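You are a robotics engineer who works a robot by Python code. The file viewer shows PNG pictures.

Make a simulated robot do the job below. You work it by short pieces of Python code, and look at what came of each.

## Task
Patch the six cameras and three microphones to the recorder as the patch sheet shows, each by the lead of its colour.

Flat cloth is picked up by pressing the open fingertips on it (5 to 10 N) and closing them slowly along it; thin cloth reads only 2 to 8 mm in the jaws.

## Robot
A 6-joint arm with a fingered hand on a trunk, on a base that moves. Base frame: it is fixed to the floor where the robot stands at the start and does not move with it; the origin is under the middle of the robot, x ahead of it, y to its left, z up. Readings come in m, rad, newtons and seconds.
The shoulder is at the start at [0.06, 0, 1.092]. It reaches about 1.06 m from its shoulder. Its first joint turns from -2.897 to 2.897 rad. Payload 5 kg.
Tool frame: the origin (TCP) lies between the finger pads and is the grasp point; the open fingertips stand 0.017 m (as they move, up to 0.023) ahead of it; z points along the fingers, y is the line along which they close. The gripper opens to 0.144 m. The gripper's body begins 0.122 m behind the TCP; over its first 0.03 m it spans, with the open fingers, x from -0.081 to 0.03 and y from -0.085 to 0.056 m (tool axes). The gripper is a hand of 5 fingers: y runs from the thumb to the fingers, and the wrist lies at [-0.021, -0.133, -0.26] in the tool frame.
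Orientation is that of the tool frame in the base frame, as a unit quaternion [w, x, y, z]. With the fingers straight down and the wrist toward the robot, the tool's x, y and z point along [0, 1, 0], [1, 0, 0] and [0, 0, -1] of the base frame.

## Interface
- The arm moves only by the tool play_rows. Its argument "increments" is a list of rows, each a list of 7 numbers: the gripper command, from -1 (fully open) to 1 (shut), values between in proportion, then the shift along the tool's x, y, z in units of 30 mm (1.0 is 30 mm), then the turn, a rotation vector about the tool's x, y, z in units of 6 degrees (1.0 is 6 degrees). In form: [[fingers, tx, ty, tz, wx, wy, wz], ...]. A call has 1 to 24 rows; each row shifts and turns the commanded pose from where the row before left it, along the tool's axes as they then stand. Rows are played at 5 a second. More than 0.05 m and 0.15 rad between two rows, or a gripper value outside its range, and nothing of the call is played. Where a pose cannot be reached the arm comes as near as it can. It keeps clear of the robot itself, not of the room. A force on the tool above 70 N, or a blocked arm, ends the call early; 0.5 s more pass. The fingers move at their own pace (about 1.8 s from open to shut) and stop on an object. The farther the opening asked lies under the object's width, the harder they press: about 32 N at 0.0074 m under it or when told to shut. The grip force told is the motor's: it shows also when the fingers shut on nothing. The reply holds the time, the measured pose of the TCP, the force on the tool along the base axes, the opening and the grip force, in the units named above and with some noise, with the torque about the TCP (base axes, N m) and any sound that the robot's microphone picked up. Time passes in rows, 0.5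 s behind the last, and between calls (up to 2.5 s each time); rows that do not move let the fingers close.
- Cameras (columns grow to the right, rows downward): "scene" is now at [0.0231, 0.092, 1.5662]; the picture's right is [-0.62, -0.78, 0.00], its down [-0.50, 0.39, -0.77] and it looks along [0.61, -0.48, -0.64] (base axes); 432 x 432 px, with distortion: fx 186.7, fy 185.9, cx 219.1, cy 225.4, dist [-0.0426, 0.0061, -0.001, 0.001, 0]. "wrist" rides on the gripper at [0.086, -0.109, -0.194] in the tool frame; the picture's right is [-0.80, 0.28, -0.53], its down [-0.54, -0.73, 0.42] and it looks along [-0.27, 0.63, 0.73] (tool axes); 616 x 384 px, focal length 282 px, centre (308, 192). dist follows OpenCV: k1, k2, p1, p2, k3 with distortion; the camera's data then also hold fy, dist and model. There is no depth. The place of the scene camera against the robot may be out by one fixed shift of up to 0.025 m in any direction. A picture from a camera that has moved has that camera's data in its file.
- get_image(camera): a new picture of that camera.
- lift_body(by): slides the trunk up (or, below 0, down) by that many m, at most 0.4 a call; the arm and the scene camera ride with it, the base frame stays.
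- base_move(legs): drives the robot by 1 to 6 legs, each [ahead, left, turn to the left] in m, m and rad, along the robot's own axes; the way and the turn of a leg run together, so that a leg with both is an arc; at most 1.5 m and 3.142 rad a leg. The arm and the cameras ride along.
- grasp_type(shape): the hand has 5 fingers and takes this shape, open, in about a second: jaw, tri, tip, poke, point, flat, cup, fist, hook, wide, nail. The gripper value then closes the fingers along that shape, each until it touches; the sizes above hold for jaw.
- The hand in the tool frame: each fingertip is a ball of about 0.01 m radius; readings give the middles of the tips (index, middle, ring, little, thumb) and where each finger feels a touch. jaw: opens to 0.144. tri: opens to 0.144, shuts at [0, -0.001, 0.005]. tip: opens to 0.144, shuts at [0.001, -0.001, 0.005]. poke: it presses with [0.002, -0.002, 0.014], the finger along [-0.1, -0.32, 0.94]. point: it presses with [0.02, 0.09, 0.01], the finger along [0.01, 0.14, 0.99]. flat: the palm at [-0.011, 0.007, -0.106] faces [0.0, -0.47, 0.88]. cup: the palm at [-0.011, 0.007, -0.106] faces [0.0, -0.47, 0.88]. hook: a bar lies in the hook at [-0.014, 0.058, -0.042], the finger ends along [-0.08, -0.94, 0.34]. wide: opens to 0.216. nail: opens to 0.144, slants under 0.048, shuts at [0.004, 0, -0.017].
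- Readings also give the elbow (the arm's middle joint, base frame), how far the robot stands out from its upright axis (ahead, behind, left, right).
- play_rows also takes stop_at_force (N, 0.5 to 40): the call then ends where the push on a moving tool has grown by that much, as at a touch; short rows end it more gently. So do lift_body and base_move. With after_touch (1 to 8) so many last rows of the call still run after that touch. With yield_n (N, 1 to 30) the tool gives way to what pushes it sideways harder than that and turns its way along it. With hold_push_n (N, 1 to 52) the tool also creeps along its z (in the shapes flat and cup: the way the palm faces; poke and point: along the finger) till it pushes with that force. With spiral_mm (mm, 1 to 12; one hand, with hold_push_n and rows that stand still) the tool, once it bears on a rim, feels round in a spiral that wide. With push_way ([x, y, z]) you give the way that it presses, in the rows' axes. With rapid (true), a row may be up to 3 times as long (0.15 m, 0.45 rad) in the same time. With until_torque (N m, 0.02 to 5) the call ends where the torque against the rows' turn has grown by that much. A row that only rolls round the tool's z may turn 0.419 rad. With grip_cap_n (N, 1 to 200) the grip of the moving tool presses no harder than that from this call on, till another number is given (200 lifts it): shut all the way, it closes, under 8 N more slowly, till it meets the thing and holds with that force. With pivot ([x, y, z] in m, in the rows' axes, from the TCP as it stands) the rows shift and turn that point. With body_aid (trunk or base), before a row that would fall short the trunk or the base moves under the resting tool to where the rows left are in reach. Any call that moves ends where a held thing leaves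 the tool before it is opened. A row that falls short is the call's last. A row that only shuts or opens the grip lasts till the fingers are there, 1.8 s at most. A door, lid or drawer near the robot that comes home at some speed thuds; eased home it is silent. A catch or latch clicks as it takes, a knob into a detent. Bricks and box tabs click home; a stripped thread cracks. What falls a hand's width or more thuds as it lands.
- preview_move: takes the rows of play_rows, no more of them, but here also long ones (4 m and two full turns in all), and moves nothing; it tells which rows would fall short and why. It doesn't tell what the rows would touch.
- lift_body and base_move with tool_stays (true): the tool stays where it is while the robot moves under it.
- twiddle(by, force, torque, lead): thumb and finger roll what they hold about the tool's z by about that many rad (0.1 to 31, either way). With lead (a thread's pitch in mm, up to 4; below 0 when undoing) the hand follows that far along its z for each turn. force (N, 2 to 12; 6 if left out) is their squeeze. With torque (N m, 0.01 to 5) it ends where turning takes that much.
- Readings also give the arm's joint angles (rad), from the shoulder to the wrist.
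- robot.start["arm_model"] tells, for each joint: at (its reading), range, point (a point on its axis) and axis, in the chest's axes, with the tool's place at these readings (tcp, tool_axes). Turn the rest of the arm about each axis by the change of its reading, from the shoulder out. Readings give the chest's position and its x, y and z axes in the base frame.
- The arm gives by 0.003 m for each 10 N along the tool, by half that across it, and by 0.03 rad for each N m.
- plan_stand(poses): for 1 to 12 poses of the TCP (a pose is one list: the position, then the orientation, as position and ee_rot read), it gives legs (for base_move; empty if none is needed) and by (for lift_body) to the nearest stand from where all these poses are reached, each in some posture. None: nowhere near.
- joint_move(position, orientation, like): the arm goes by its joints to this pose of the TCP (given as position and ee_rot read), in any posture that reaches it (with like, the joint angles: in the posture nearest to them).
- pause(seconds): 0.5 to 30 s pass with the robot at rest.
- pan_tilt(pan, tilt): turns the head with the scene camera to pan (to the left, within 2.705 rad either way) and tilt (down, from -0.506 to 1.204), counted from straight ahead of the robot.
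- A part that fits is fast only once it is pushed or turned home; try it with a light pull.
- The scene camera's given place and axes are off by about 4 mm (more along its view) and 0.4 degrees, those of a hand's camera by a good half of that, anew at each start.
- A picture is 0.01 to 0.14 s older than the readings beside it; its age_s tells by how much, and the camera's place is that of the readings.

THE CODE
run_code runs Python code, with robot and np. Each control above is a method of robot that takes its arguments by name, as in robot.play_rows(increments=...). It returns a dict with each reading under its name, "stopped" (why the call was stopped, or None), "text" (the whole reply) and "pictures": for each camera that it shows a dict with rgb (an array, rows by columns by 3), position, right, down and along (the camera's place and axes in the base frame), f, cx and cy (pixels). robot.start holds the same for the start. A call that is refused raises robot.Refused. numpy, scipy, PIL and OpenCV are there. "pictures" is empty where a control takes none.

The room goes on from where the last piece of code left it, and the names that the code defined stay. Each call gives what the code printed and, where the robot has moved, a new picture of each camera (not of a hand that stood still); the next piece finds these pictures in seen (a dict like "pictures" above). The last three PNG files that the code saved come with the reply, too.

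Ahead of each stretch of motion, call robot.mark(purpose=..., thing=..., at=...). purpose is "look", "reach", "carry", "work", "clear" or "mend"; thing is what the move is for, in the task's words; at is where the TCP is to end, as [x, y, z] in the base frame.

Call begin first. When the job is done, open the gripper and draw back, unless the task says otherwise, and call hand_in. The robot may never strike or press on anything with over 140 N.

Request:
begin()

```text
The code runs in /workdir/runs/start0.
t: 0.0
position: [0.3777, 0.3417, 1.2772]
ee_rot: [0.001, 0.707, 0.707, 0.0]
ft_force: [0.3, 0.0, -1.3]
ft_torque: [-0.03, -0.02, -0.04]
opening: 0.1437
finger_force: 0.0
shape: jaw
fingertips: [[0.0097, 0.0804, 0.0049], [-0.0161, 0.0813, 0.0058], [-0.0389, 0.0832, -0.0002], [-0.0603, 0.0803, -0.0253], [0.0004, -0.0833, 0.0034]]
joint angles: [-1.045, -0.204, 0.0, 1.644, -1.052, 1.642, 0.571]
elbow: [0.0416, -0.0299, 1.4447]
trunk travel left (down, up): [-0.501, 0.089]
robot x, y, heading: [0.0028, 0.0038, 0.001]
stands out: [0.486, 0.319, 0.447, 0.319]
chest position: [0.0001, 0.0006, 1.091]
chest axes: [[1.0, 0.0, -0.0001], [0.0, 1.0, -0.0011], [0.0001, 0.0011, 1.0]]
head pan, tilt: [-0.668, 0.689]
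at 0 s; pictures: scene, wrist
```

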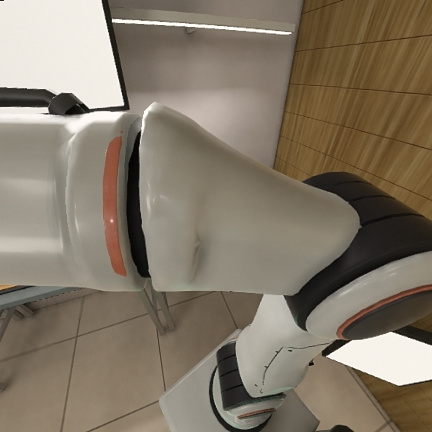

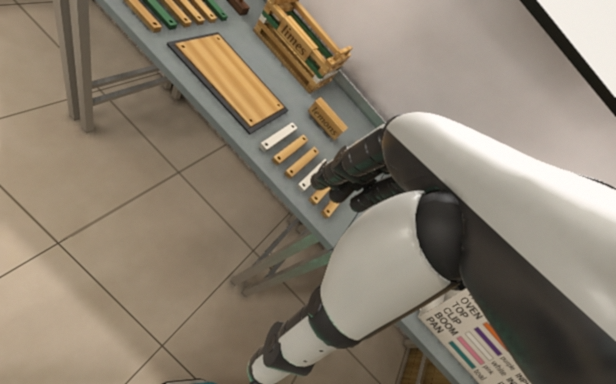

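```python
import numpy as np
from PIL import Image
s=robot.start
for k,v in s.items():
    if k=='pictures':
        for c,p in v.items():
            print(c,{kk:(vv if kk!='rgb' else vv.shape) for kk,vv in p.items()})
    else: print(k,':',v)
Image.fromarray(s['pictures']['wrist']['rgb']).resize((1848,1152),Image.LANCZOS).save('w.png')
print([m for m in dir(robot) if not m.startswith('_')])
```

```text
stopped : None
text : t: 0.0
position: [0.3777, 0.3417, 1.2772]
ee_rot: [0.001, 0.707, 0.707, 0.0]
ft_force: [0.3, 0.0, -1.3]
ft_torque: [-0.03, -0.02, -0.04]
opening: 0.1437
finger_force: 0.0
shape: jaw
fingertips: [[0.0097, 0.0804, 0.0049], [-0.0161, 0.0813, 0.0058], [-0.0389, 0.0832, -0.0002], [-0.0603, 0.0803, -0.0253], [0.0004, -0.0833, 0.0034]]
joint angles: [-1.045, -0.204, 0.0, 1.644, -1.052, 1.642, 0.571]
elbow: [0.0416, -0.0299, 1.4447]
trunk travel left (down, up): [-0.501, 0.089]
robot x, y, heading: [0.0028, 0.0038, 0.001]
stands out: [0.486, 0.319, 0.447, 0.319]
chest position: [0.0001, 0.0006, 1.091]
chest axes: [[1.0, 0.0, -0.0001], [0.0, 1.0, -0.0011], [0.0001, 0.0011, 1.0]]
head pan, tilt: [-0.668, 0.689]
t : 0.0
position : [0.3777, 0.3417, 1.2772]
ee_rot : [0.001, 0.707, 0.707, 0.0]
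ft_force : [0.3, 0.0, -1.3]
ft_torque : [-0.03, -0.02, -0.04]
opening : 0.1437
finger_force : 0.0
shape : jaw
fingertips : [[0.0097, 0.0804, 0.0049], [-0.0161, 0.0813, 0.0058], [-0.0389, 0.0832, -0.0002], [-0.0603, 0.0803, -0.0253], [0.0004, -0.0833, 0.0034]]
joint angles : [-1.045, -0.204, 0.0, 1.644, -1.052, 1.642, 0.571]
elbow : [0.0416, -0.0299, 1.4447]
trunk travel left (down, up) : [-0.501, 0.089]
robot x, y, heading : [0.0028, 0.0038, 0.001]
stands out : [0.486, 0.319, 0.447, 0.319]
chest position : [0.0001, 0.0006, 1.091]
chest axes : [[1.0, 0.0, -0.0001], [0.0, 1.0, -0.0011], [0.0001, 0.0011, 1.0]]
head pan, tilt : [-0.668, 0.689]
scene {'position': array([0.0231, 0.092 , 1.5662]), 'right': array([-0.6199, -0.7847,  0.0009]), 'down': array([-0.4988,  0.3931, -0.7724]), 'along': array([ 0.6057, -0.4792, -0.6351]), 'f': 186.7, 'cx': 219.1, 'cy': 225.4, 'fy': 185.9, 'dist': array([-0.0426,  0.0061, -0.001 ,  0.001 ,  0.    ]), 'model': 'radial', 'age_s': 0.094, 'rgb': (432, 432, 3)}
wrist {'position': array([0.2686, 0.4284, 1.4719]), 'right': array([ 0.2837, -0.7961,  0.5346]), 'down': array([-0.7258, -0.5426, -0.4229]), 'along': array([ 0.6267, -0.268 , -0.7317]), 'f': 282.4, 'cx': 308.0, 'cy': 192.0, 'age_s': 0.114, 'rgb': (384, 616, 3)}
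arm_model : {'at': [-1.0451, -0.20368, 0.0, 1.64445, -1.05278, 1.64323, 0.57125], 'range': [[-2.86234, 2.86234], [-1.46608, 2.05949], [0.0, 0.0], [0.03491, 2.56563], [-2.86234, 2.86234], [-2.86234, 2.86234], [-3.00197, 3.00197]], 'point': [[0.0599, -0.001, -0.1714], [0.0599, -0.0012, 0.0003], [0.0491, -0.0199, 0.1042], [0.0431, -0.0303, 0.3545], [0.1059, 0.0778, 0.4105], [0.2447, 0.3171, 0.447], [0.2869, 0.3171, 0.3911]], 'axis': [[0.0001, 0.0011, -1.0], [-0.865, 0.5018, 0.0004], [0.0, 0.0, 0.0], [-0.865, 0.5018, 0.0004], [0.4976, 0.8575, 0.1307], [-0.0729, 0.7292, -0.6804], [0.6019, 0.001, -0.7986]], 'slides': [False, False, False, False, False, False, False], 'tcp': [0.3781, 0.3387, 0.1868], 'tool_axes': [[0.0, 1.0, 0.0012], [1.0, 0.0, 0.0001], [0.0001, 0.0012, -1.0]]}
['Refused', 'start']
at 0 s; pictures: w.png
```

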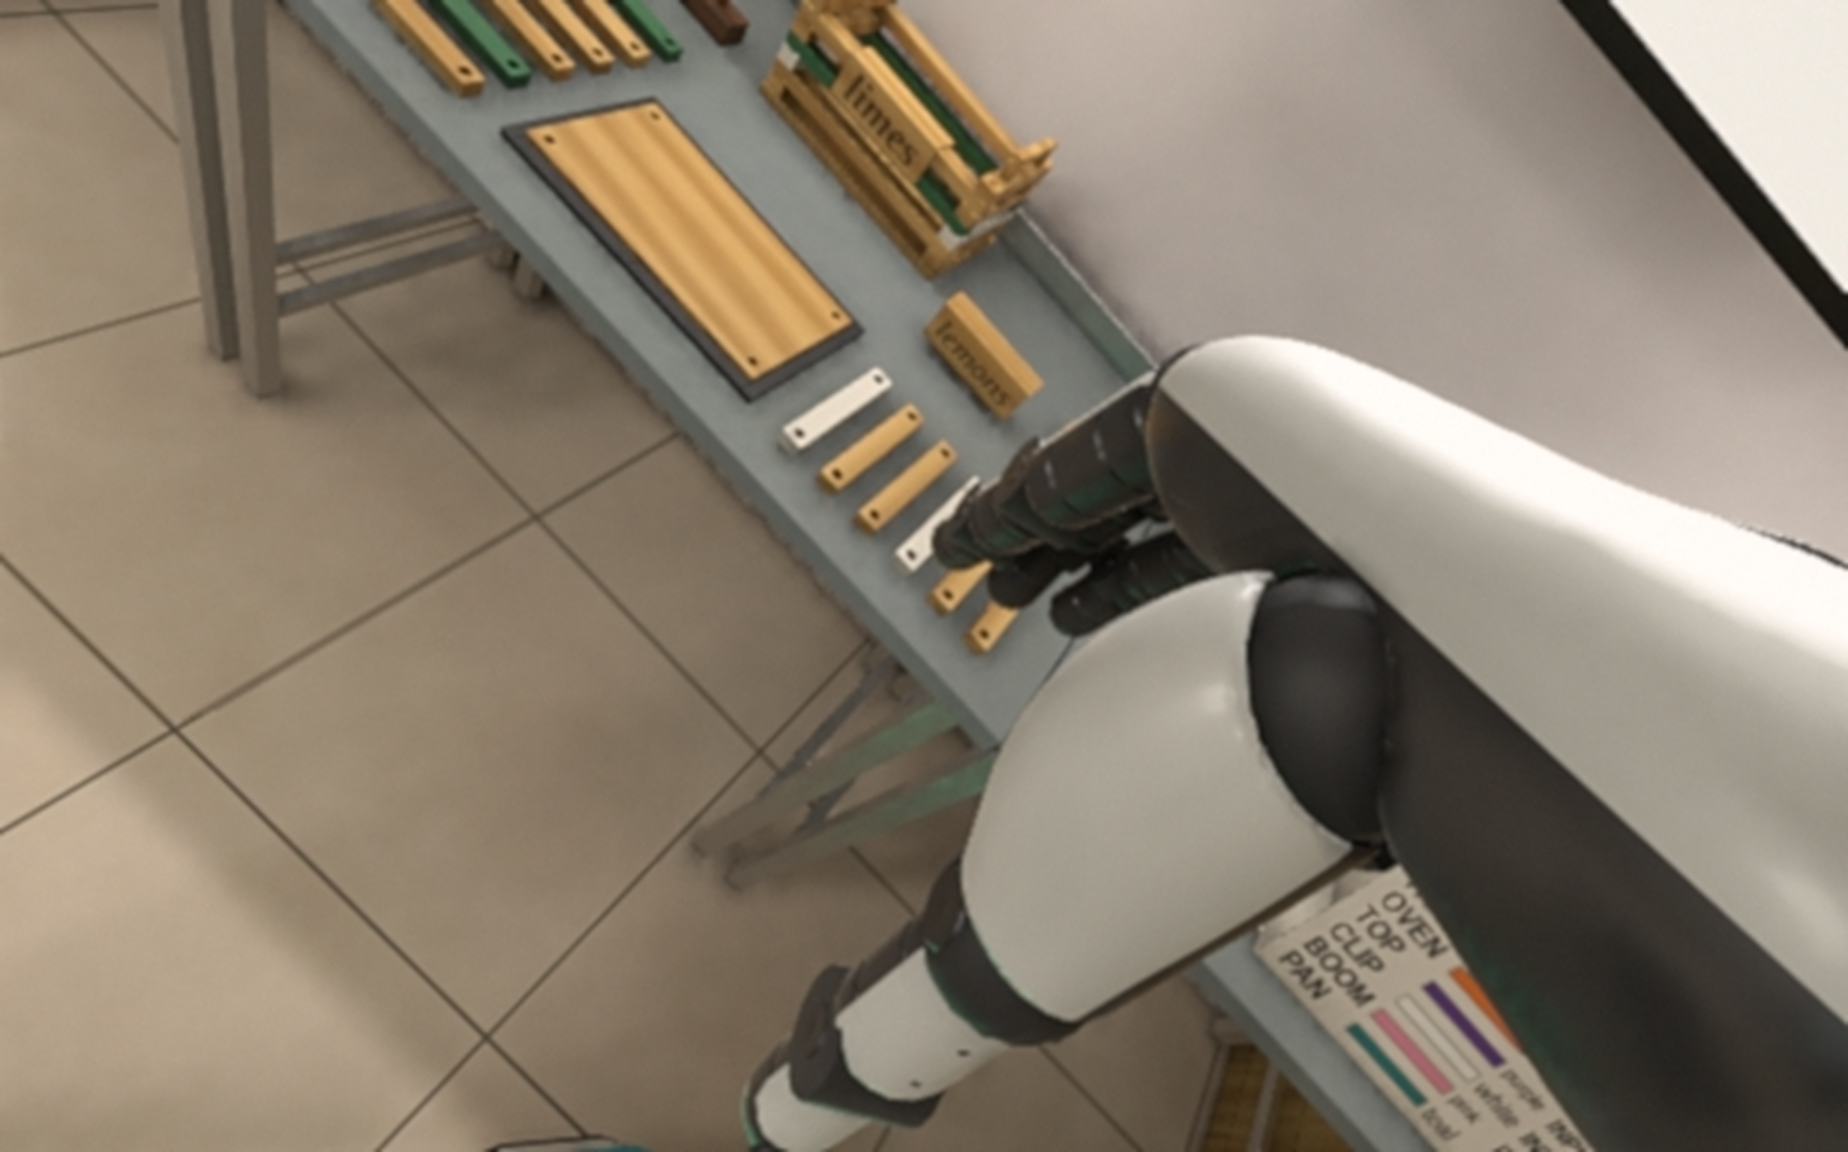

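```python
import cv2
from scipy.spatial.transform import Rotation as Rot
def Rq(q): return Rot.from_quat([q[1],q[2],q[3],q[0]]).as_matrix()
def qR(R):
    q=Rot.from_matrix(R).as_quat(); return [q[3],q[0],q[1],q[2]]
def save(p,name,scale=2,box=None):
    im=Image.fromarray(p['rgb'])
    if box: im=im.crop(box)
    im.resize((int(im.width*scale),int(im.height*scale)),Image.LANCZOS).save(name)
def ray(p,u,v):
    fy=p.get('fy',p['f'])
    if 'dist' in p and p['dist'] is not None:
        K=np.array([[p['f'],0,p['cx']],[0,fy,p['cy']],[0,0,1.]])
        x,y=cv2.undistortPointsIter(np.array([[[u,v]]],float),K,np.array(p['dist'],float),None,None,(3,50,1e-9))[0,0]
    else:
        x,y=(u-p['cx'])/p['f'],(v-p['cy'])/fy
    d=x*np.array(p['right'])+y*np.array(p['down'])+np.array(p['along'])
    return d/np.linalg.norm(d)
def onz(p,u,v,z):
    d=ray(p,u,v); o=np.array(p['position']); return o+d*(z-o[2])/d[2]
def proj(p,X):
    X=np.atleast_2d(np.array(X,float))-np.array(p['position'])
    c=np.stack([X@p['right'],X@p['down'],X@p['along']],1)
    fy=p.get('fy',p['f'])
    K=np.array([[p['f'],0,p['cx']],[0,fy,p['cy']],[0,0,1.]])
    dist=np.array(p['dist'],float) if 'dist' in p else np.zeros(5)
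    return cv2.projectPoints(c,np.zeros(3),np.zeros(3),K,dist)[0][:,0]
def tri(obs):
    A=np.zeros((3,3));b=np.zeros(3)
    for p,u,v in obs:
        d=ray(p,u,v);M=np.eye(3)-np.outer(d,d);A+=M;b+=M@np.array(p['position'])
    X=np.linalg.solve(A,b)
    return X,[np.round(proj(p,X)[0]-[u,v],1) for p,u,v in obs]
robot.mark(purpose="look",thing="the recorder and patch sheet",at=s['position'])
r=robot.pan_tilt(pan=-1.2,tilt=0.5)
print(r['text'])
p=robot.get_image(camera='scene')
print(p.keys())
save(p['pictures']['scene'],'s.png',2.5)
```

```text
t: 1.4
position: [0.3776, 0.3417, 1.2769]
ee_rot: [0.001, 0.707, 0.707, 0.0]
ft_force: [0.5, -0.7, -0.4]
ft_torque: [-0.02, -0.01, -0.02]
opening: 0.1437
finger_force: 0.1
shape: jaw
fingertips: [[0.0097, 0.0804, 0.0049], [-0.0161, 0.0813, 0.0058], [-0.0389, 0.0832, -0.0002], [-0.0603, 0.0803, -0.0253], [0.0004, -0.0833, 0.0034]]
joint angles: [-1.045, -0.202, 0.0, 1.644, -1.054, 1.644, 0.571]
elbow: [0.0416, -0.0299, 1.4447]
trunk travel left (down, up): [-0.501, 0.089]
robot x, y, heading: [0.0028, 0.0038, 0.001]
stands out: [0.486, 0.319, 0.447, 0.319]
chest position: [0.0001, 0.0006, 1.091]
chest axes: [[1.0, 0.0, -0.0001], [0.0, 1.0, -0.0011], [0.0001, 0.0011, 1.0]]
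head pan, tilt: [-1.199, 0.501]
dict_keys(['stopped', 'text', 'taken', 'pictures'])
at 1 s; pictures: scene, wrist, s.png
```

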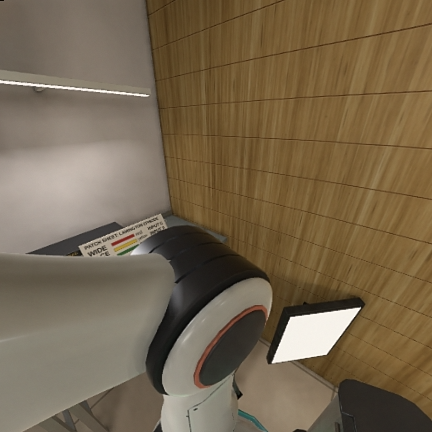

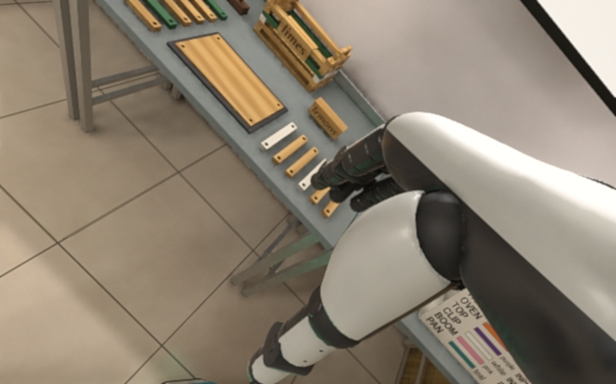

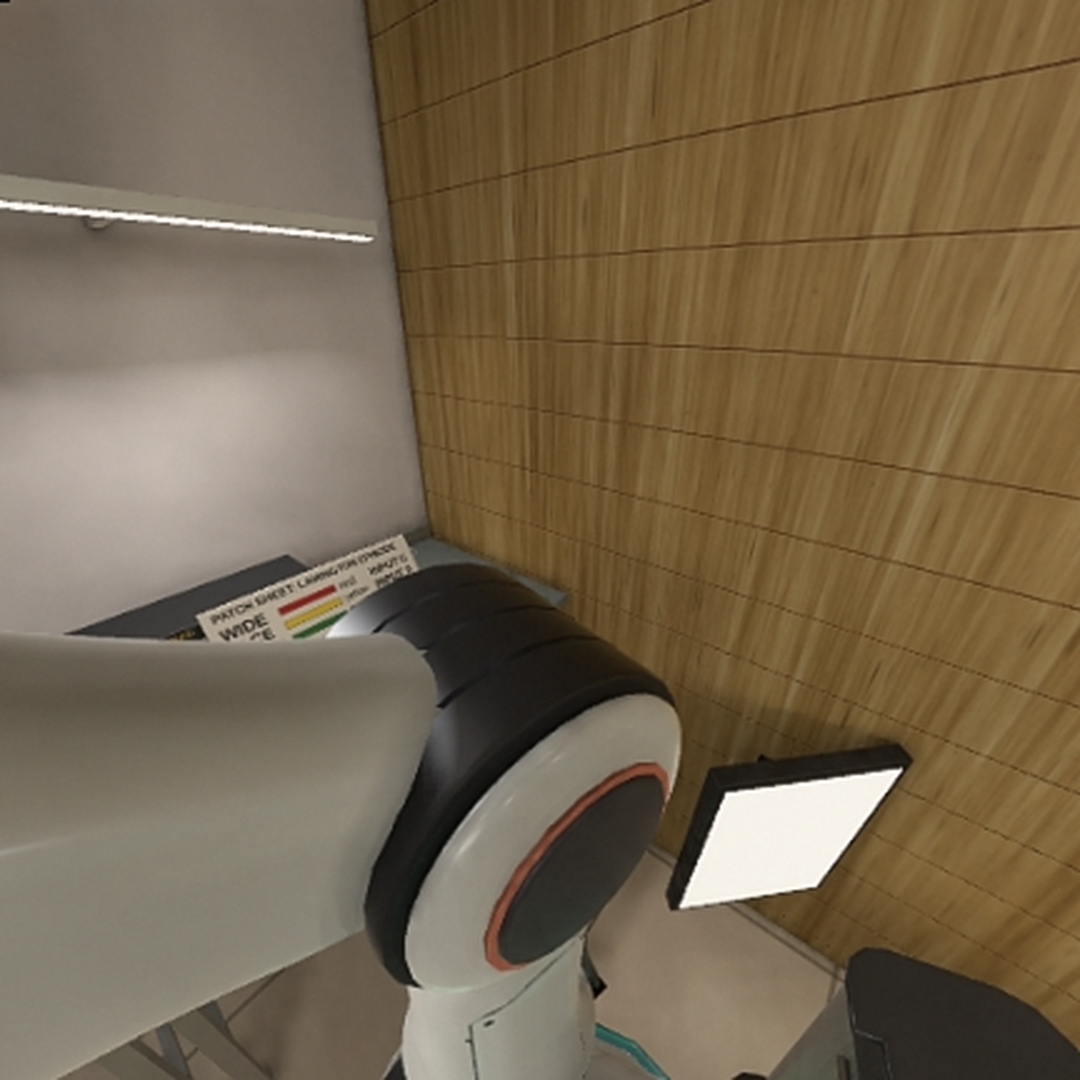

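```python
w0=s['pictures']['wrist']; s0=s['pictures']['scene']; s1=p['pictures']['scene']
print({k:v for k,v in s1.items() if k!='rgb'})
for uv in [(87,131),(74,119),(244,294),(233,284)]:
    print('floor',uv,onz(w0,*uv,0))
for z in (0.7,0.8,0.9):
    print(z,[np.round(onz(w0,*uv,z),3) for uv in [(110,15),(325,247),(418,314),(398,322),(455,384),(345,75)]])
    print('  ',[np.round(onz(s1,*uv,z),3) for uv in [(172,215),(226,240),(79,246),(161,214),(116,222)]])
for uv in [(262,340),(335,388)]: print('floor',onz(s1,*uv,0))
for uv in [(269,363),(365,303),(341,381),(238,392)]: print('obj',ray(s1,*uv),onz(s1,*uv,0.5))
save(s1,'s.png',6,(20,190,240,290))
save(s0,'s0.png',3)
```

```text
{'position': array([-0.0185,  0.0513,  1.5869]), 'right': array([-9.318e-01, -3.629e-01,  5.000e-04]), 'down': array([-0.1743,  0.4463, -0.8778]), 'along': array([ 0.3183, -0.818 , -0.4791]), 'f': 186.7, 'cx': 219.1, 'cy': 225.4, 'fy': 185.9, 'dist': array([-0.0426,  0.0061, -0.001 ,  0.001 ,  0.    ]), 'model': 'radial', 'age_s': 0.105}
floor (87, 131) [1.04917881 1.08490494 0.        ]
floor (74, 119) [1.06888107 1.16330113 0.        ]
floor (244, 294) [0.7080812  0.01335013 0.        ]
floor (233, 284) [7.26859943e-01 8.88369786e-02 2.22044605e-16]
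0.7 [array([1.078, 1.007, 0.7  ]), array([0.765, 0.012, 0.7  ]), array([ 0.732, -0.46 ,  0.7  ]), array([ 0.66 , -0.359,  0.7  ]), array([ 0.561, -0.667,  0.7  ]), array([1.799, 0.194, 0.7  ])]
   [array([ 1.145, -1.498,  0.7  ]), array([ 0.419, -1.237,  0.7  ]), array([ 1.536, -0.694,  0.7  ]), array([ 1.276, -1.475,  0.7  ]), array([ 1.596, -1.141,  0.7  ])]
0.8 [array([0.973, 0.932, 0.8  ]), array([0.7  , 0.066, 0.8  ]), array([ 0.672, -0.345,  0.8  ]), array([ 0.609, -0.257,  0.8  ]), array([ 0.523, -0.525,  0.8  ]), array([1.601, 0.225, 0.8  ])]
   [array([ 1.014, -1.323,  0.8  ]), array([ 0.369, -1.092,  0.8  ]), array([ 1.361, -0.61 ,  0.8  ]), array([ 1.13 , -1.303,  0.8  ]), array([ 1.414, -1.006,  0.8  ])]
0.9 [array([0.869, 0.857, 0.9  ]), array([0.636, 0.12 , 0.9  ]), array([ 0.612, -0.23 ,  0.9  ]), array([ 0.558, -0.155,  0.9  ]), array([ 0.485, -0.383,  0.9  ]), array([1.403, 0.255, 0.9  ])]
   [array([ 0.882, -1.149,  0.9  ]), array([ 0.32 , -0.947,  0.9  ]), array([ 1.186, -0.526,  0.9  ]), array([ 0.984, -1.131,  0.9  ]), array([ 1.232, -0.872,  0.9  ])]
floor [-0.03242467 -0.90658195  0.        ]
floor [-5.69526385e-01 -7.45111917e-01  2.22044605e-16]
obj [-0.05398852 -0.44931855 -0.8917388 ] [-0.08430416 -0.49635401  0.5       ]
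obj [-0.37448319 -0.67751551 -0.63303639] [-0.66147374 -1.11196899  0.5       ]
obj [-0.31415899 -0.45115386 -0.83532289] [-0.42727535 -0.53572944  0.5       ]
obj [ 0.04352707 -0.32231011 -0.9456329 ] [ 0.03152953 -0.31915967  0.5       ]
at 1 s; pictures: s.png, s0.png
```

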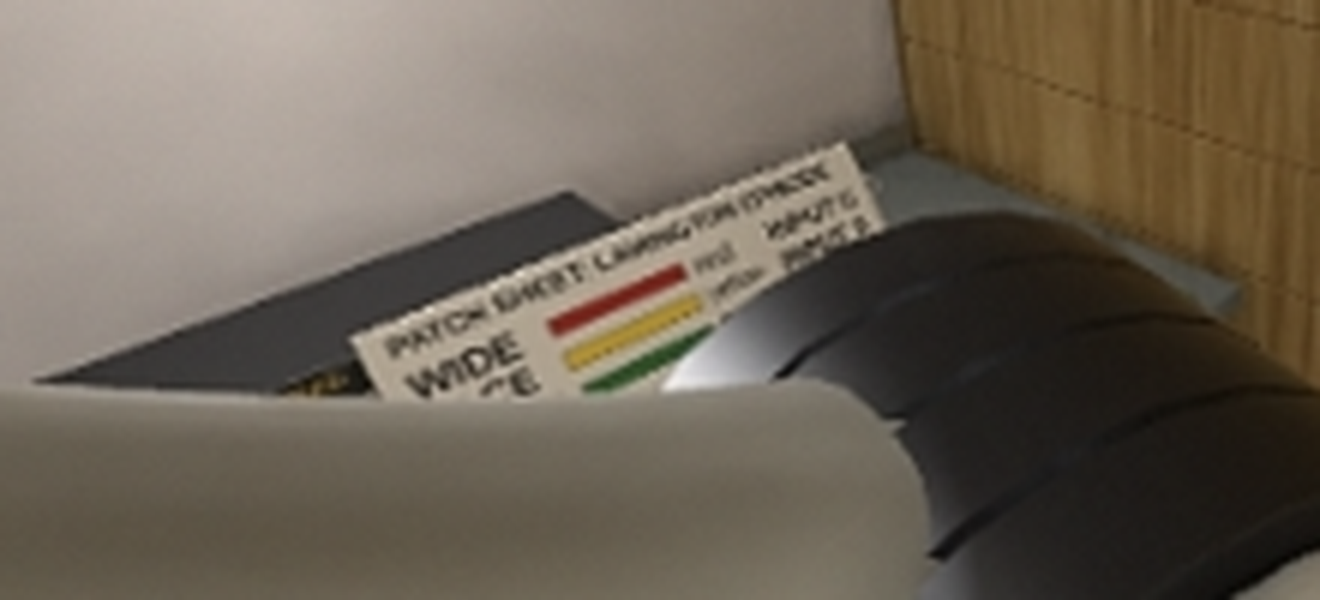

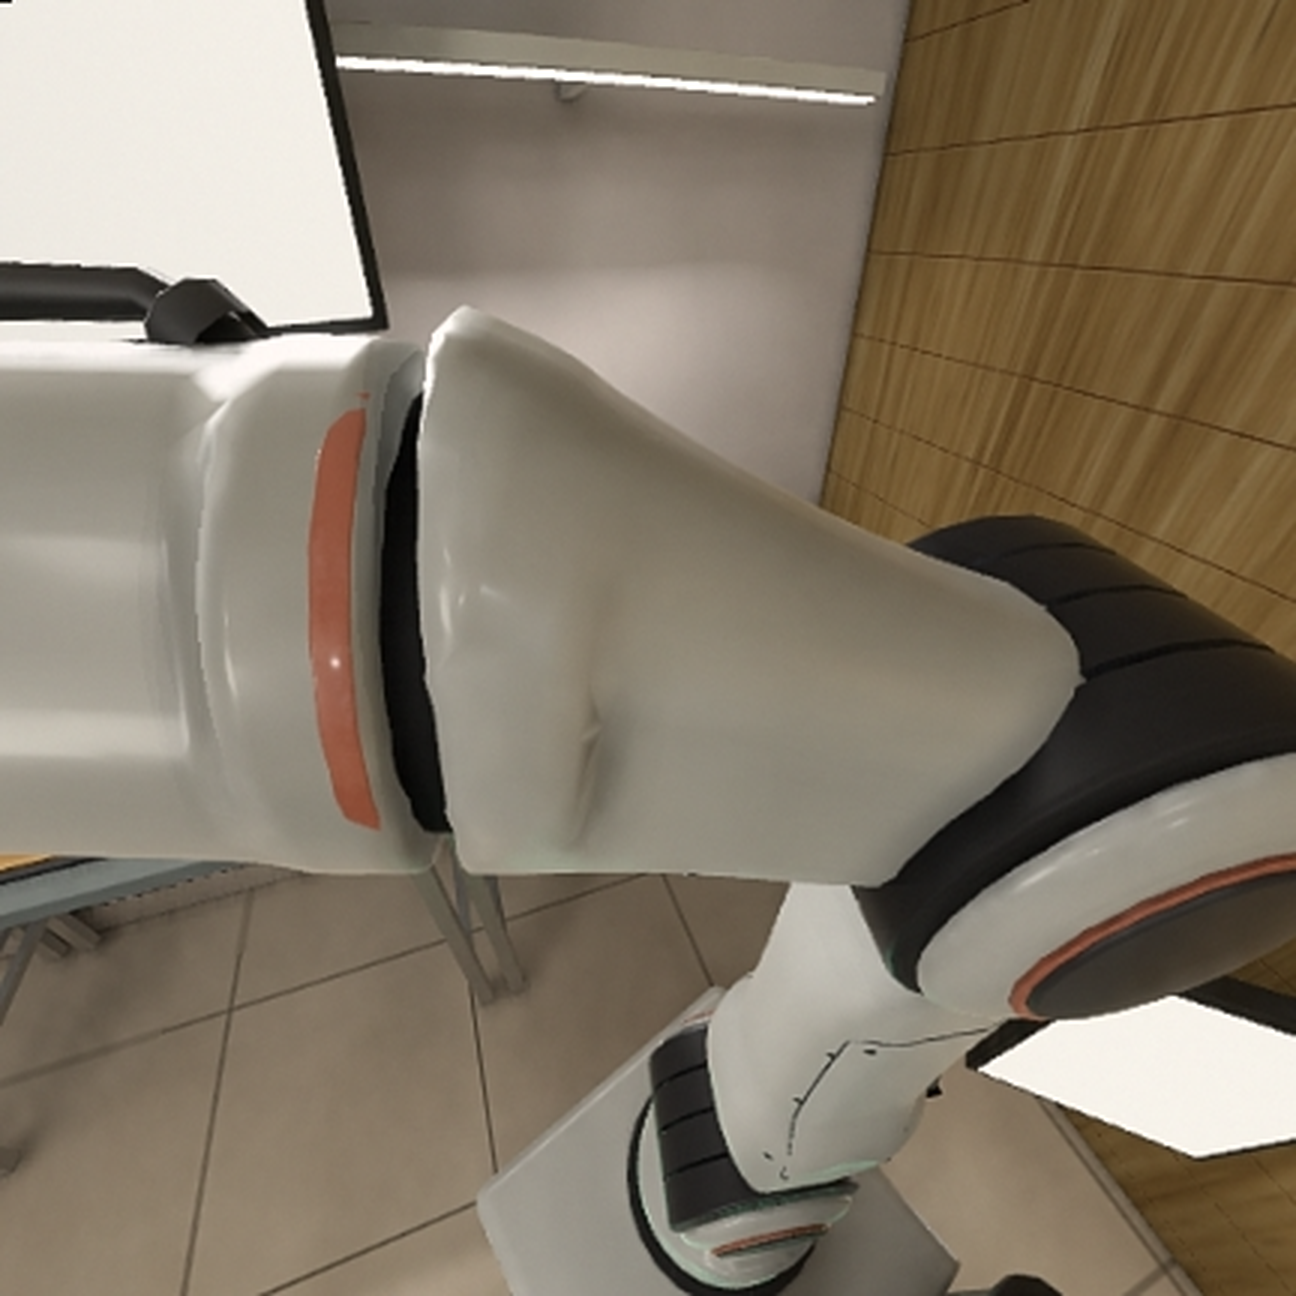

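```python
from scipy.optimize import least_squares
AM=s['arm_model']
def fk(q,full=False):
    R=np.eye(3);t=np.zeros(3);pts=[]
    for i in range(7):
        a=np.array(AM['axis'][i]);pt=np.array(AM['point'][i])
        pts.append(R@pt+t)
        if np.linalg.norm(a)<0.5: continue
        Ri=Rot.from_rotvec(a/np.linalg.norm(a)*(q[i]-AM['at'][i])).as_matrix()
        t=R@(pt-Ri@pt)+t;R=R@Ri
    P=R@np.array(AM['tcp'])+t;RR=R@np.array(AM['tool_axes']).T
    return (P,RR,np.array(pts)) if full else (P,RR)
RNG=np.array(AM['range']);IDX=[0,1,3,4,5,6]
def ik(P,R,q0,chest=None):
    if chest is not None:
        c,A=chest;P=A.T@(np.array(P)-c);R=A.T@R
    q=np.array(q0,float)
    def f(x):
        q[IDX]=x;p_,R_=fk(q)
        return np.r_[p_-P,0.2*Rot.from_matrix(R_@R.T).as_rotvec()]
    x0=np.clip(np.array(q0)[IDX],RNG[IDX,0]+1e-4,RNG[IDX,1]-1e-4)
    o=least_squares(f,x0,bounds=(RNG[IDX,0],RNG[IDX,1]))
    q[IDX]=o.x;return q.copy(),np.linalg.norm(o.fun)
def chest_of(r): return np.array(r['chest position']),np.array(r['chest axes']).T
R0=np.array([[0,1,0],[1,0,0],[0,0,-1.]])
def Rz(a): return Rot.from_rotvec([0,0,a]).as_matrix()
def Ry(a): return Rot.from_rotvec([0,a,0]).as_matrix()
def Rx(a): return Rot.from_rotvec([a,0,0]).as_matrix()
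Rs=Rq(s['ee_rot'])
CAMP=Rs.T@(w0['position']-np.array(s['position']));CAMR=Rs.T@np.stack([w0['right'],w0['down'],w0['along']],1)
print(CAMP,CAMR)
def vcam(P,R):
    A=R@CAMR
    return dict(position=np.array(P)+R@CAMP,right=A[:,0],down=A[:,1],along=A[:,2],f=282.4,cx=308.,cy=192.)
pts={'sheetBL':(0.67,-0.345,0.8),'sheetTL':(0.75,-0.317,1.149),'sheetTR':(0.62,-0.70,1.149),'sheetBR':(0.55,-0.72,0.8),'edgeL':(0.7,0.05,0.8),'backL':(1.15,-0.05,0.8),'recTL':(1.1,-0.15,1.05)}
for P,yaw,pitch in [((0.42,-0.22,1.22),-0.55,0),((0.36,-0.42,1.2),-0.55,0),((0.36,-0.45,1.2),-0.5,-0.3),((0.33,-0.42,1.15),-0.6,-0.2)]:
    R=Rz(yaw)@Ry(pitch)@R0
    q,e=ik(P,R,s['joint angles'],chest_of(s))
    print(P,yaw,pitch,np.round(q,2),round(e,4),np.round(fk(q,True)[2][3]+chest_of(s)[0],2))
    c=vcam(P,R);print('   ',{k:np.round(proj(c,v)[0]).astype(int).tolist() for k,v in pts.items()})
```

```text
[ 0.08642442 -0.10882442 -0.19497656] [[-0.79685507 -0.54200202 -0.26696417]
 [ 0.28445507 -0.72639798  0.62566417]
 [-0.53307163  0.42264003  0.73296402]]
(0.42, -0.22, 1.22) -0.55 0 [ 0.62 -0.45  0.    1.99 -0.26  1.13 -0.39] 0.0 [-0.04  0.07  1.43]
    {'sheetBL': [241, 197], 'sheetTL': [297, 66], 'sheetTR': [451, 165], 'sheetBR': [361, 241], 'edgeL': [27, 165], 'backL': [118, 21], 'recTL': [178, -47]}
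(0.36, -0.42, 1.2) -0.55 0 [ 1.13 -0.12  0.    1.76  0.09  1.15 -1.03] 0.0 [0.06 0.   1.45]
    {'sheetBL': [153, 161], 'sheetTL': [166, -30], 'sheetTR': [391, 117], 'sheetBR': [307, 219], 'edgeL': [-161, 103], 'backL': [13, -42], 'recTL': [54, -143]}
(0.36, -0.45, 1.2) -0.5 -0.3 [ 1.28 -0.18  0.    1.93  0.63  0.97 -1.47] 0.0 [0.05 0.02 1.45]
    {'sheetBL': [101, 213], 'sheetTL': [138, 24], 'sheetTR': [348, 160], 'sheetBR': [272, 274], 'edgeL': [-308, 139], 'backL': [-23, 26], 'recTL': [41, -51]}
(0.33, -0.42, 1.15) -0.6 -0.2 [ 1.26 -0.27  0.    2.09  0.52  0.86 -1.3 ] 0.0 [0.04 0.05 1.44]
    {'sheetBL': [121, 171], 'sheetTL': [145, -42], 'sheetTR': [368, 109], 'sheetBR': [290, 227], 'edgeL': [-301, 99], 'backL': [-44, -30], 'recTL': [15, -131]}
at 1 s; pictures: none, as the robot has not moved
```

```python
from scipy.spatial.transform import Slerp
ST={'r':r,'g':-1.0}
def cur(): 
    r=ST['r'];return np.array(r['position']),Rq(r['ee_rot'])
def rows_from(P0,Ra,poses):
    rows=[];P,R=np.array(P0,float),Ra
    for Pn,Rn,g in poses:
        d=R.T@(np.array(Pn)-P)/0.03
        w=Rot.from_matrix(R.T@Rn).as_rotvec()/np.radians(6)
        rows.append([float(np.clip(g,-1,1))]+[float(x) for x in d]+[float(x) for x in w]);P,R=np.array(Pn,float),Rn
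    return rows
def plan(wps,v=0.04,w=0.12,start=None,g0=None,ease=True,n=None,blend=0.0):
    """wps: list of (P,R,g); returns a list of poses on an eased path"""
    P0,Ra=start if start is not None else cur()
    Ps=[np.array(P0,float)];Rs_=[Ra];gs=[ST['g'] if g0 is None else g0]
    for P,R,g in wps:
        Ps.append(Ps[-1] if P is None else np.array(P,float));Rs_.append(Rs_[-1] if R is None else R);gs.append(gs[-1] if g is None else g)
    L=[0]
    for i in range(1,len(Ps)):
        L.append(L[-1]+max(np.linalg.norm(Ps[i]-Ps[i-1])/v,np.linalg.norm(Rot.from_matrix(Rs_[i-1].T@Rs_[i]).as_rotvec())/w,1e-3))
    L=np.array(L);T=L[-1]
    if n is None: n=int(np.ceil(T+(1.5 if ease and T>1.5 else 0)))
    n=max(n,1)
    sp=np.ones(n)
    if ease and n>=4: sp[0]=0.45;sp[1]=0.85;sp[-2]=0.8;sp[-1]=0.35
    u=np.cumsum(sp)/sp.sum()*T;u[-1]=T
    sl=Slerp(L,Rot.from_matrix(np.array(Rs_)));Ps=np.array(Ps)
    def pos(x): return np.array([np.interp(x,L,Ps[:,k]) for k in range(3)])
    out=[]
    for x in u:
        b=min(blend,x,T-x)
        P=np.mean([pos(x+d) for d in np.linspace(-b,b,7)],0) if b>0 else pos(x)
        out.append((P,sl(min(x,T)).as_matrix(),np.interp(x,L,gs)))
    return out
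def brief(r):
    keys=['t','position','ee_rot','ft_force','ft_torque','opening','finger_force','joint angles']
    print(' | '.join(f"{k}:{r.get(k)}" for k in keys),'| stopped:',r.get('stopped'))
    known=set(s.keys())
    for k,v in r.items():
        if k not in known and k not in('taken',): print('   ',k,':',v)
def play(poses,start=None,quiet=False,**kw):
    P0,Ra=start if start is not None else cur()
    rows=rows_from(P0,Ra,poses)
    for i in range(0,len(rows),24):
        r=robot.play_rows(increments=rows[i:i+24],**kw);ST['r']=r;ST['g']=rows[i:i+24][-1][0]
        if r['stopped']: break
    if not quiet: brief(r)
    return r
def prev(poses):
    rows=rows_from(*cur(),poses)
    if len(rows)>24:
        k=np.unique(np.linspace(0,len(poses)-1,24).round().astype(int));rows=rows_from(*cur(),[poses[i] for i in k])
    o=robot.preview_move(increments=rows);print(o['text']);return o
PICS={}
def snap(name=None,cam='wrist',n=1):
    ims=[robot.get_image(camera=cam)['pictures'][cam] for _ in range(n)]
    p=dict(ims[-1])
    if n>1: p['rgb']=np.mean([i['rgb'] for i in ims],0).round().astype(np.uint8)
    if name: PICS[name]=p
    return p
tgt=(0.40,-0.26,1.25);Rt=Rz(-0.55)@Ry(-0.2)@R0
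ps=plan([((0.45,0.03,1.27),Rz(-0.27)@Ry(-0.1)@R0,-1),(tgt,Rt,-1)],blend=3)
print(len(ps));o=prev(ps)
```

```text
17
would fall short: row 10, 11, 12, 13, 14, 15, 16, 17 (row 10: the arm would meet the robot's body; short by 0.034 m and 0.035 rad; the last pose is in reach with the trunk moved by -0.15 m; with body_aid the robot looks for a place from which the rows are in reach)
fingertips at the last pose, as now bent (base frame): [[0.474, -0.296, 1.261], [0.462, -0.318, 1.26], [0.45, -0.337, 1.266], [0.431, -0.352, 1.291], [0.332, -0.219, 1.231]]
at 1 s; pictures: scene, wrist
```

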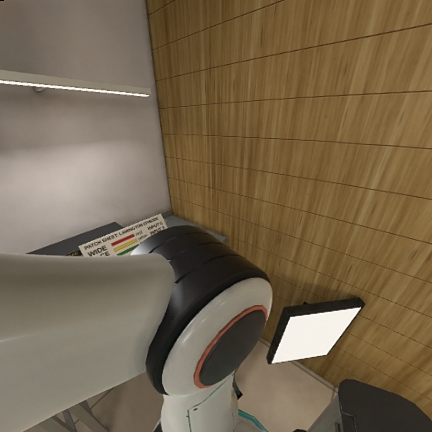

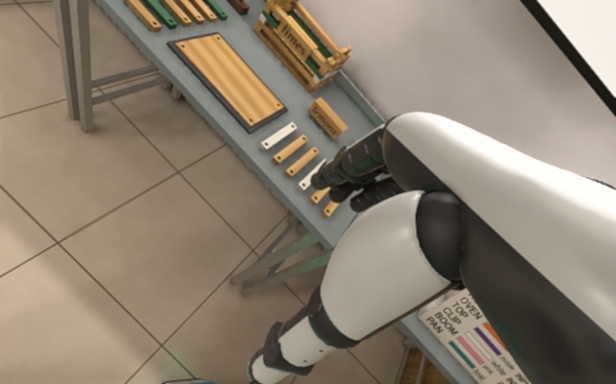

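```python
def qpath(ps,r=None):
    r=r or ST['r'];q=r['joint angles'];out=[]
    for P,R,g in ps:
        q,e=ik(P,R,q,chest_of(r));out.append(np.r_[q,e])
    return np.array(out)
tgt=(0.48,-0.30,1.26);Rt=Rz(-0.55)@Ry(-0.15)@R0
ps=plan([((0.58,0.05,1.28),Rz(-0.27)@Ry(-0.08)@R0,-1),(tgt,Rt,-1)],blend=3)
print(np.round(qpath(ps),2));o=prev(ps)
c=vcam(tgt,Rt);print('   ',{k:np.round(proj(c,v)[0]).astype(int).tolist() for k,v in pts.items()})
```

```text
[[-1.01 -0.22  0.    1.66 -1.05  1.63  0.56  0.  ]
 [-0.94 -0.25  0.    1.69 -1.02  1.59  0.53  0.  ]
 [-0.84 -0.27  0.    1.71 -0.99  1.54  0.5   0.  ]
 [-0.75 -0.29  0.    1.73 -0.95  1.49  0.46  0.  ]
 [-0.65 -0.3   0.    1.74 -0.91  1.44  0.42  0.  ]
 [-0.55 -0.29  0.    1.74 -0.86  1.39  0.37  0.  ]
 [-0.45 -0.28  0.    1.73 -0.81  1.34  0.33  0.  ]
 [-0.35 -0.28  0.    1.73 -0.77  1.3   0.28  0.  ]
 [-0.26 -0.28  0.    1.73 -0.73  1.25  0.24  0.  ]
 [-0.18 -0.28  0.    1.74 -0.68  1.21  0.2   0.  ]
 [-0.09 -0.29  0.    1.75 -0.63  1.18  0.15  0.  ]
 [ 0.   -0.3   0.    1.77 -0.59  1.15  0.09  0.  ]
 [ 0.1  -0.32  0.    1.79 -0.53  1.11  0.03  0.  ]
 [ 0.2  -0.34  0.    1.82 -0.46  1.08 -0.04  0.  ]
 [ 0.3  -0.35  0.    1.83 -0.39  1.05 -0.12  0.  ]
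 [ 0.41 -0.35  0.    1.84 -0.32  1.03 -0.21  0.  ]
 [ 0.51 -0.34  0.    1.84 -0.25  1.   -0.3   0.  ]
 [ 0.61 -0.31  0.    1.83 -0.18  0.98 -0.39  0.  ]
 [ 0.68 -0.29  0.    1.82 -0.12  0.97 -0.45  0.  ]
 [ 0.71 -0.28  0.    1.81 -0.1   0.97 -0.48  0.  ]]
every row is in reach
fingertips at the last pose, as now bent (base frame): [[0.554, -0.336, 1.267], [0.542, -0.358, 1.266], [0.53, -0.378, 1.272], [0.513, -0.393, 1.297], [0.411, -0.259, 1.244]]
    {'sheetBL': [186, 253], 'sheetTL': [232, 118], 'sheetTR': [406, 210], 'sheetBR': [324, 290], 'edgeL': [-94, 236], 'backL': [53, 69], 'recTL': [115, 5]}
at 1 s; pictures: scene, wrist
```

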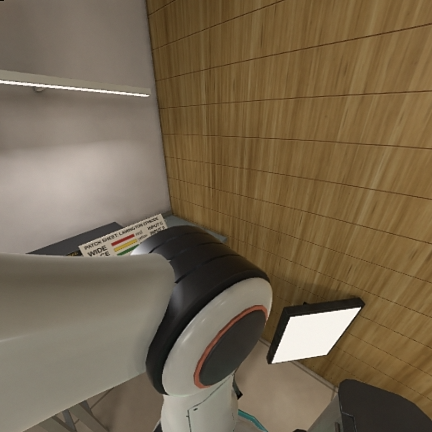

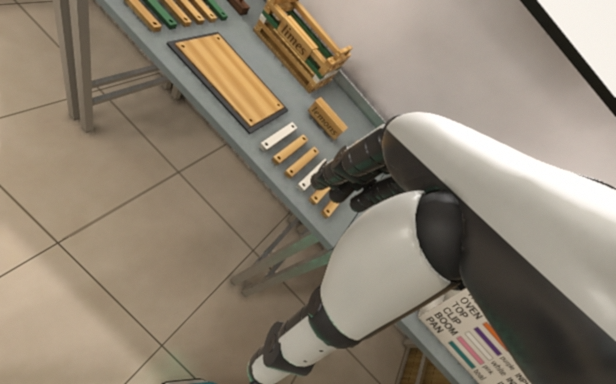

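```python
PICS['w0']=w0;PICS['s0']=s0;PICS['s1']=s1
tgt=(0.51,-0.16,1.27);Rt=Rz(-0.5)@Ry(-0.12)@R0
ps=plan([((0.57,0.08,1.28),Rz(-0.26)@Ry(-0.07)@R0,-1),(tgt,Rt,-1)],blend=3)
o=prev(ps)
if 'every row' in o['text']:
    robot.mark(purpose="look",thing="the recorder, leads and patch sheet",at=list(tgt))
    play(ps)
    ST['r']=robot.pan_tilt(pan=-0.3,tilt=0.65)
    save(snap('w1',n=4),'w.png',3);save(snap('s2','scene',n=4),'s.png',3)
```

```text
every row is in reach
fingertips at the last pose, as now bent (base frame): [[0.586, -0.192, 1.275], [0.575, -0.215, 1.274], [0.564, -0.235, 1.28], [0.548, -0.252, 1.305], [0.439, -0.122, 1.257]]
t:5.1 | position:[0.5097, -0.1623, 1.2701] | ee_rot:[0.05, 0.858, 0.51, 0.03] | ft_force:[0.2, 0.1, -0.2] | ft_torque:[-0.01, -0.04, 0.0] | opening:0.1437 | finger_force:0.1 | joint angles:[0.332, -0.368, 0.0, 1.845, -0.435, 1.07, -0.079] | stopped: None
    joints allow a turn about the tool's z of : [1.92, -1.92]
at 7 s; pictures: scene, wrist, w.png, s.png
```

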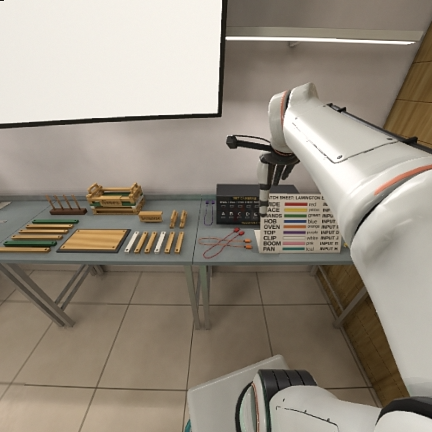

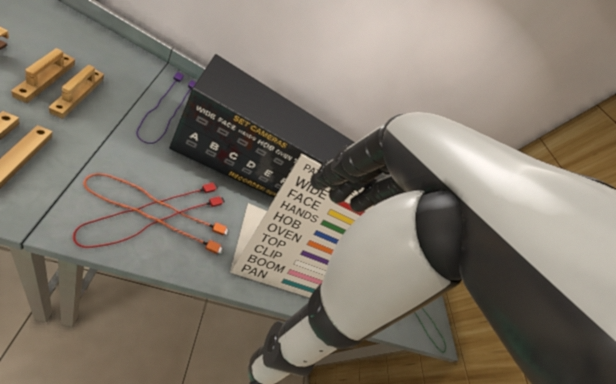

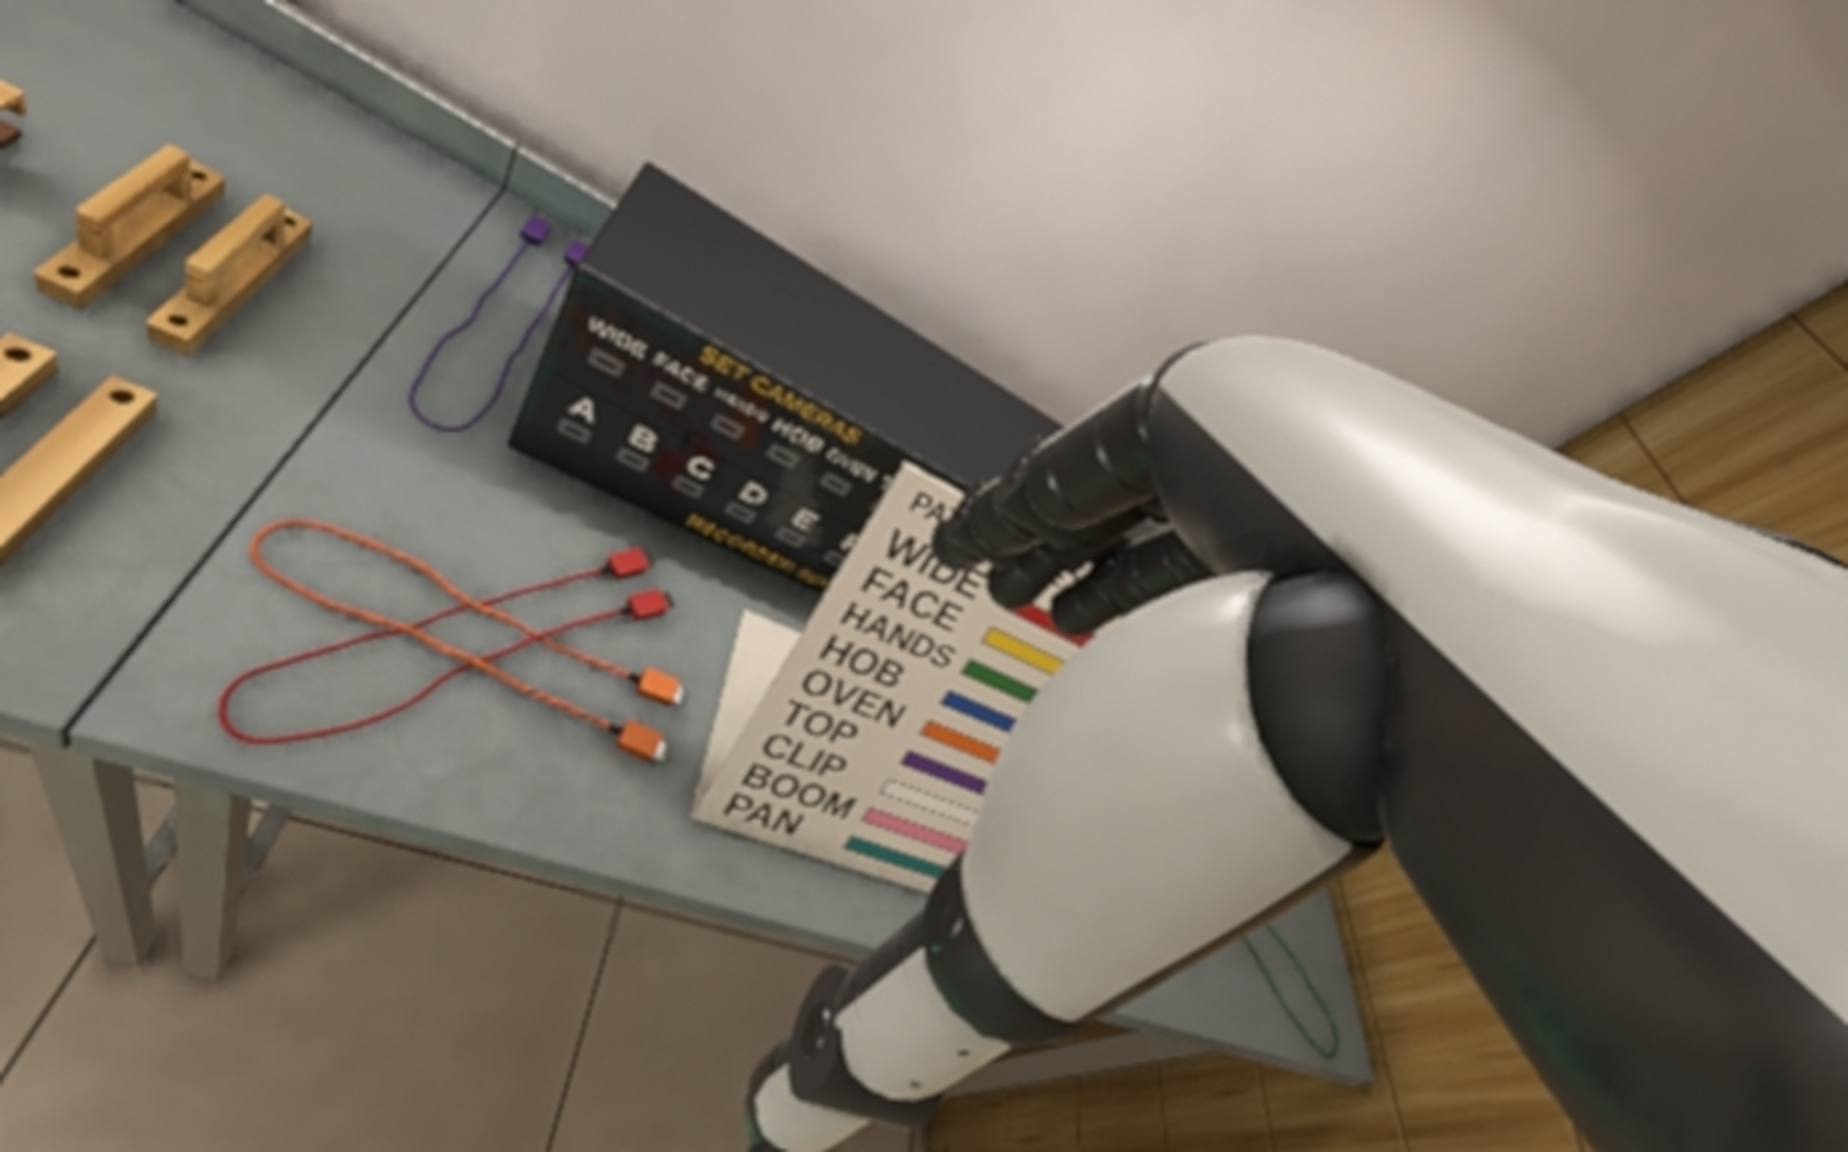

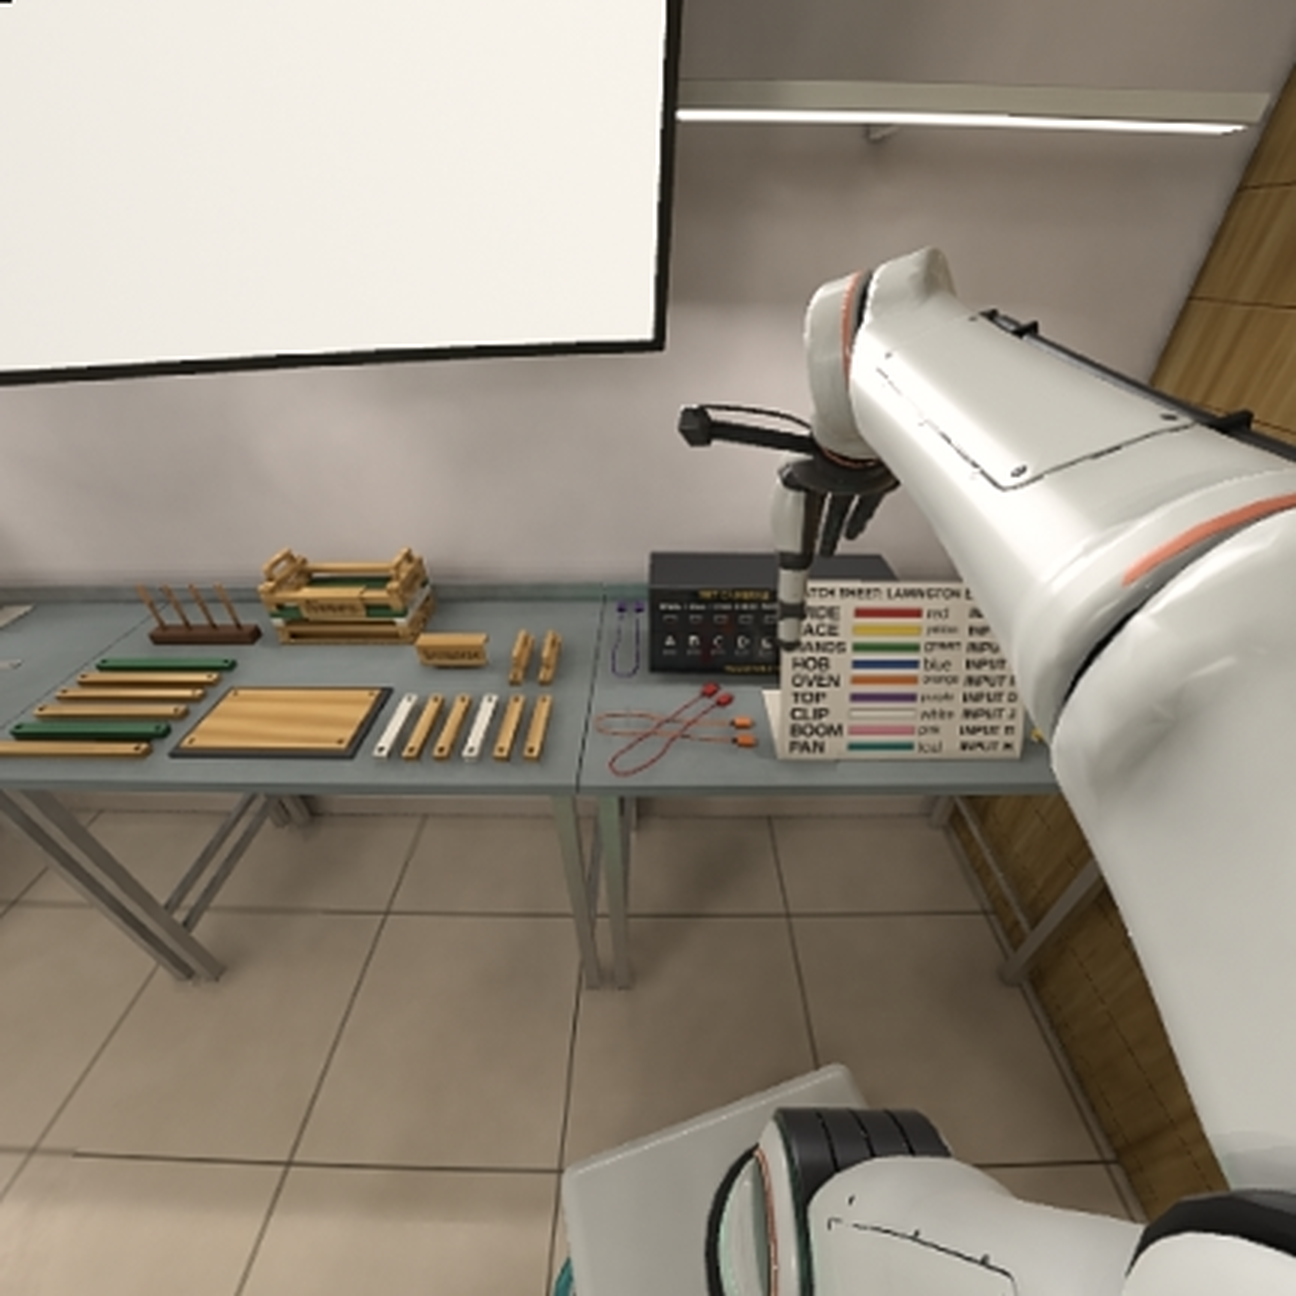

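```python
from PIL import ImageDraw
def zoom(p,box,sc,name='z.png',grid=10,marks=None,gamma=1.0,lines=None):
    a=p['rgb']
    if gamma!=1: a=(255*(a/255.)**gamma).astype(np.uint8)
    im=Image.fromarray(a).crop(box);im=im.resize((im.width*sc,im.height*sc),Image.BICUBIC)
    d=ImageDraw.Draw(im)
    f=lambda u,v:((u-box[0]+0.5)*sc,(v-box[1]+0.5)*sc)
    if grid:
        for u in range((box[0]//grid+1)*grid,box[2],grid):
            x=f(u,0)[0];d.line([(x,0),(x,8)],fill=(255,255,0));d.text((x+2,8),str(u),fill=(255,255,0))
        for v in range((box[1]//grid+1)*grid,box[3],grid):
            y=f(0,v)[1];d.line([(0,y),(8,y)],fill=(255,255,0));d.text((10,y-5),str(v),fill=(255,255,0))
    if marks is not None:
        for u,v in marks:
            x,y=f(u,v);d.ellipse([x-2,y-2,x+2,y+2],fill=(0,255,255))
    if lines is not None:
        for L in lines: d.line([f(u,v) for u,v in L],fill=(0,255,0))
    if name: im.save(name)
    return im
zoom(PICS['s2'],(190,175,360,275),10,'z1.png',gamma=0.8)
zoom(PICS['w1'],(130,40,340,290),6,'z2.png',gamma=0.7)
```

```text
at 7 s; pictures: z1.png, z2.png
```

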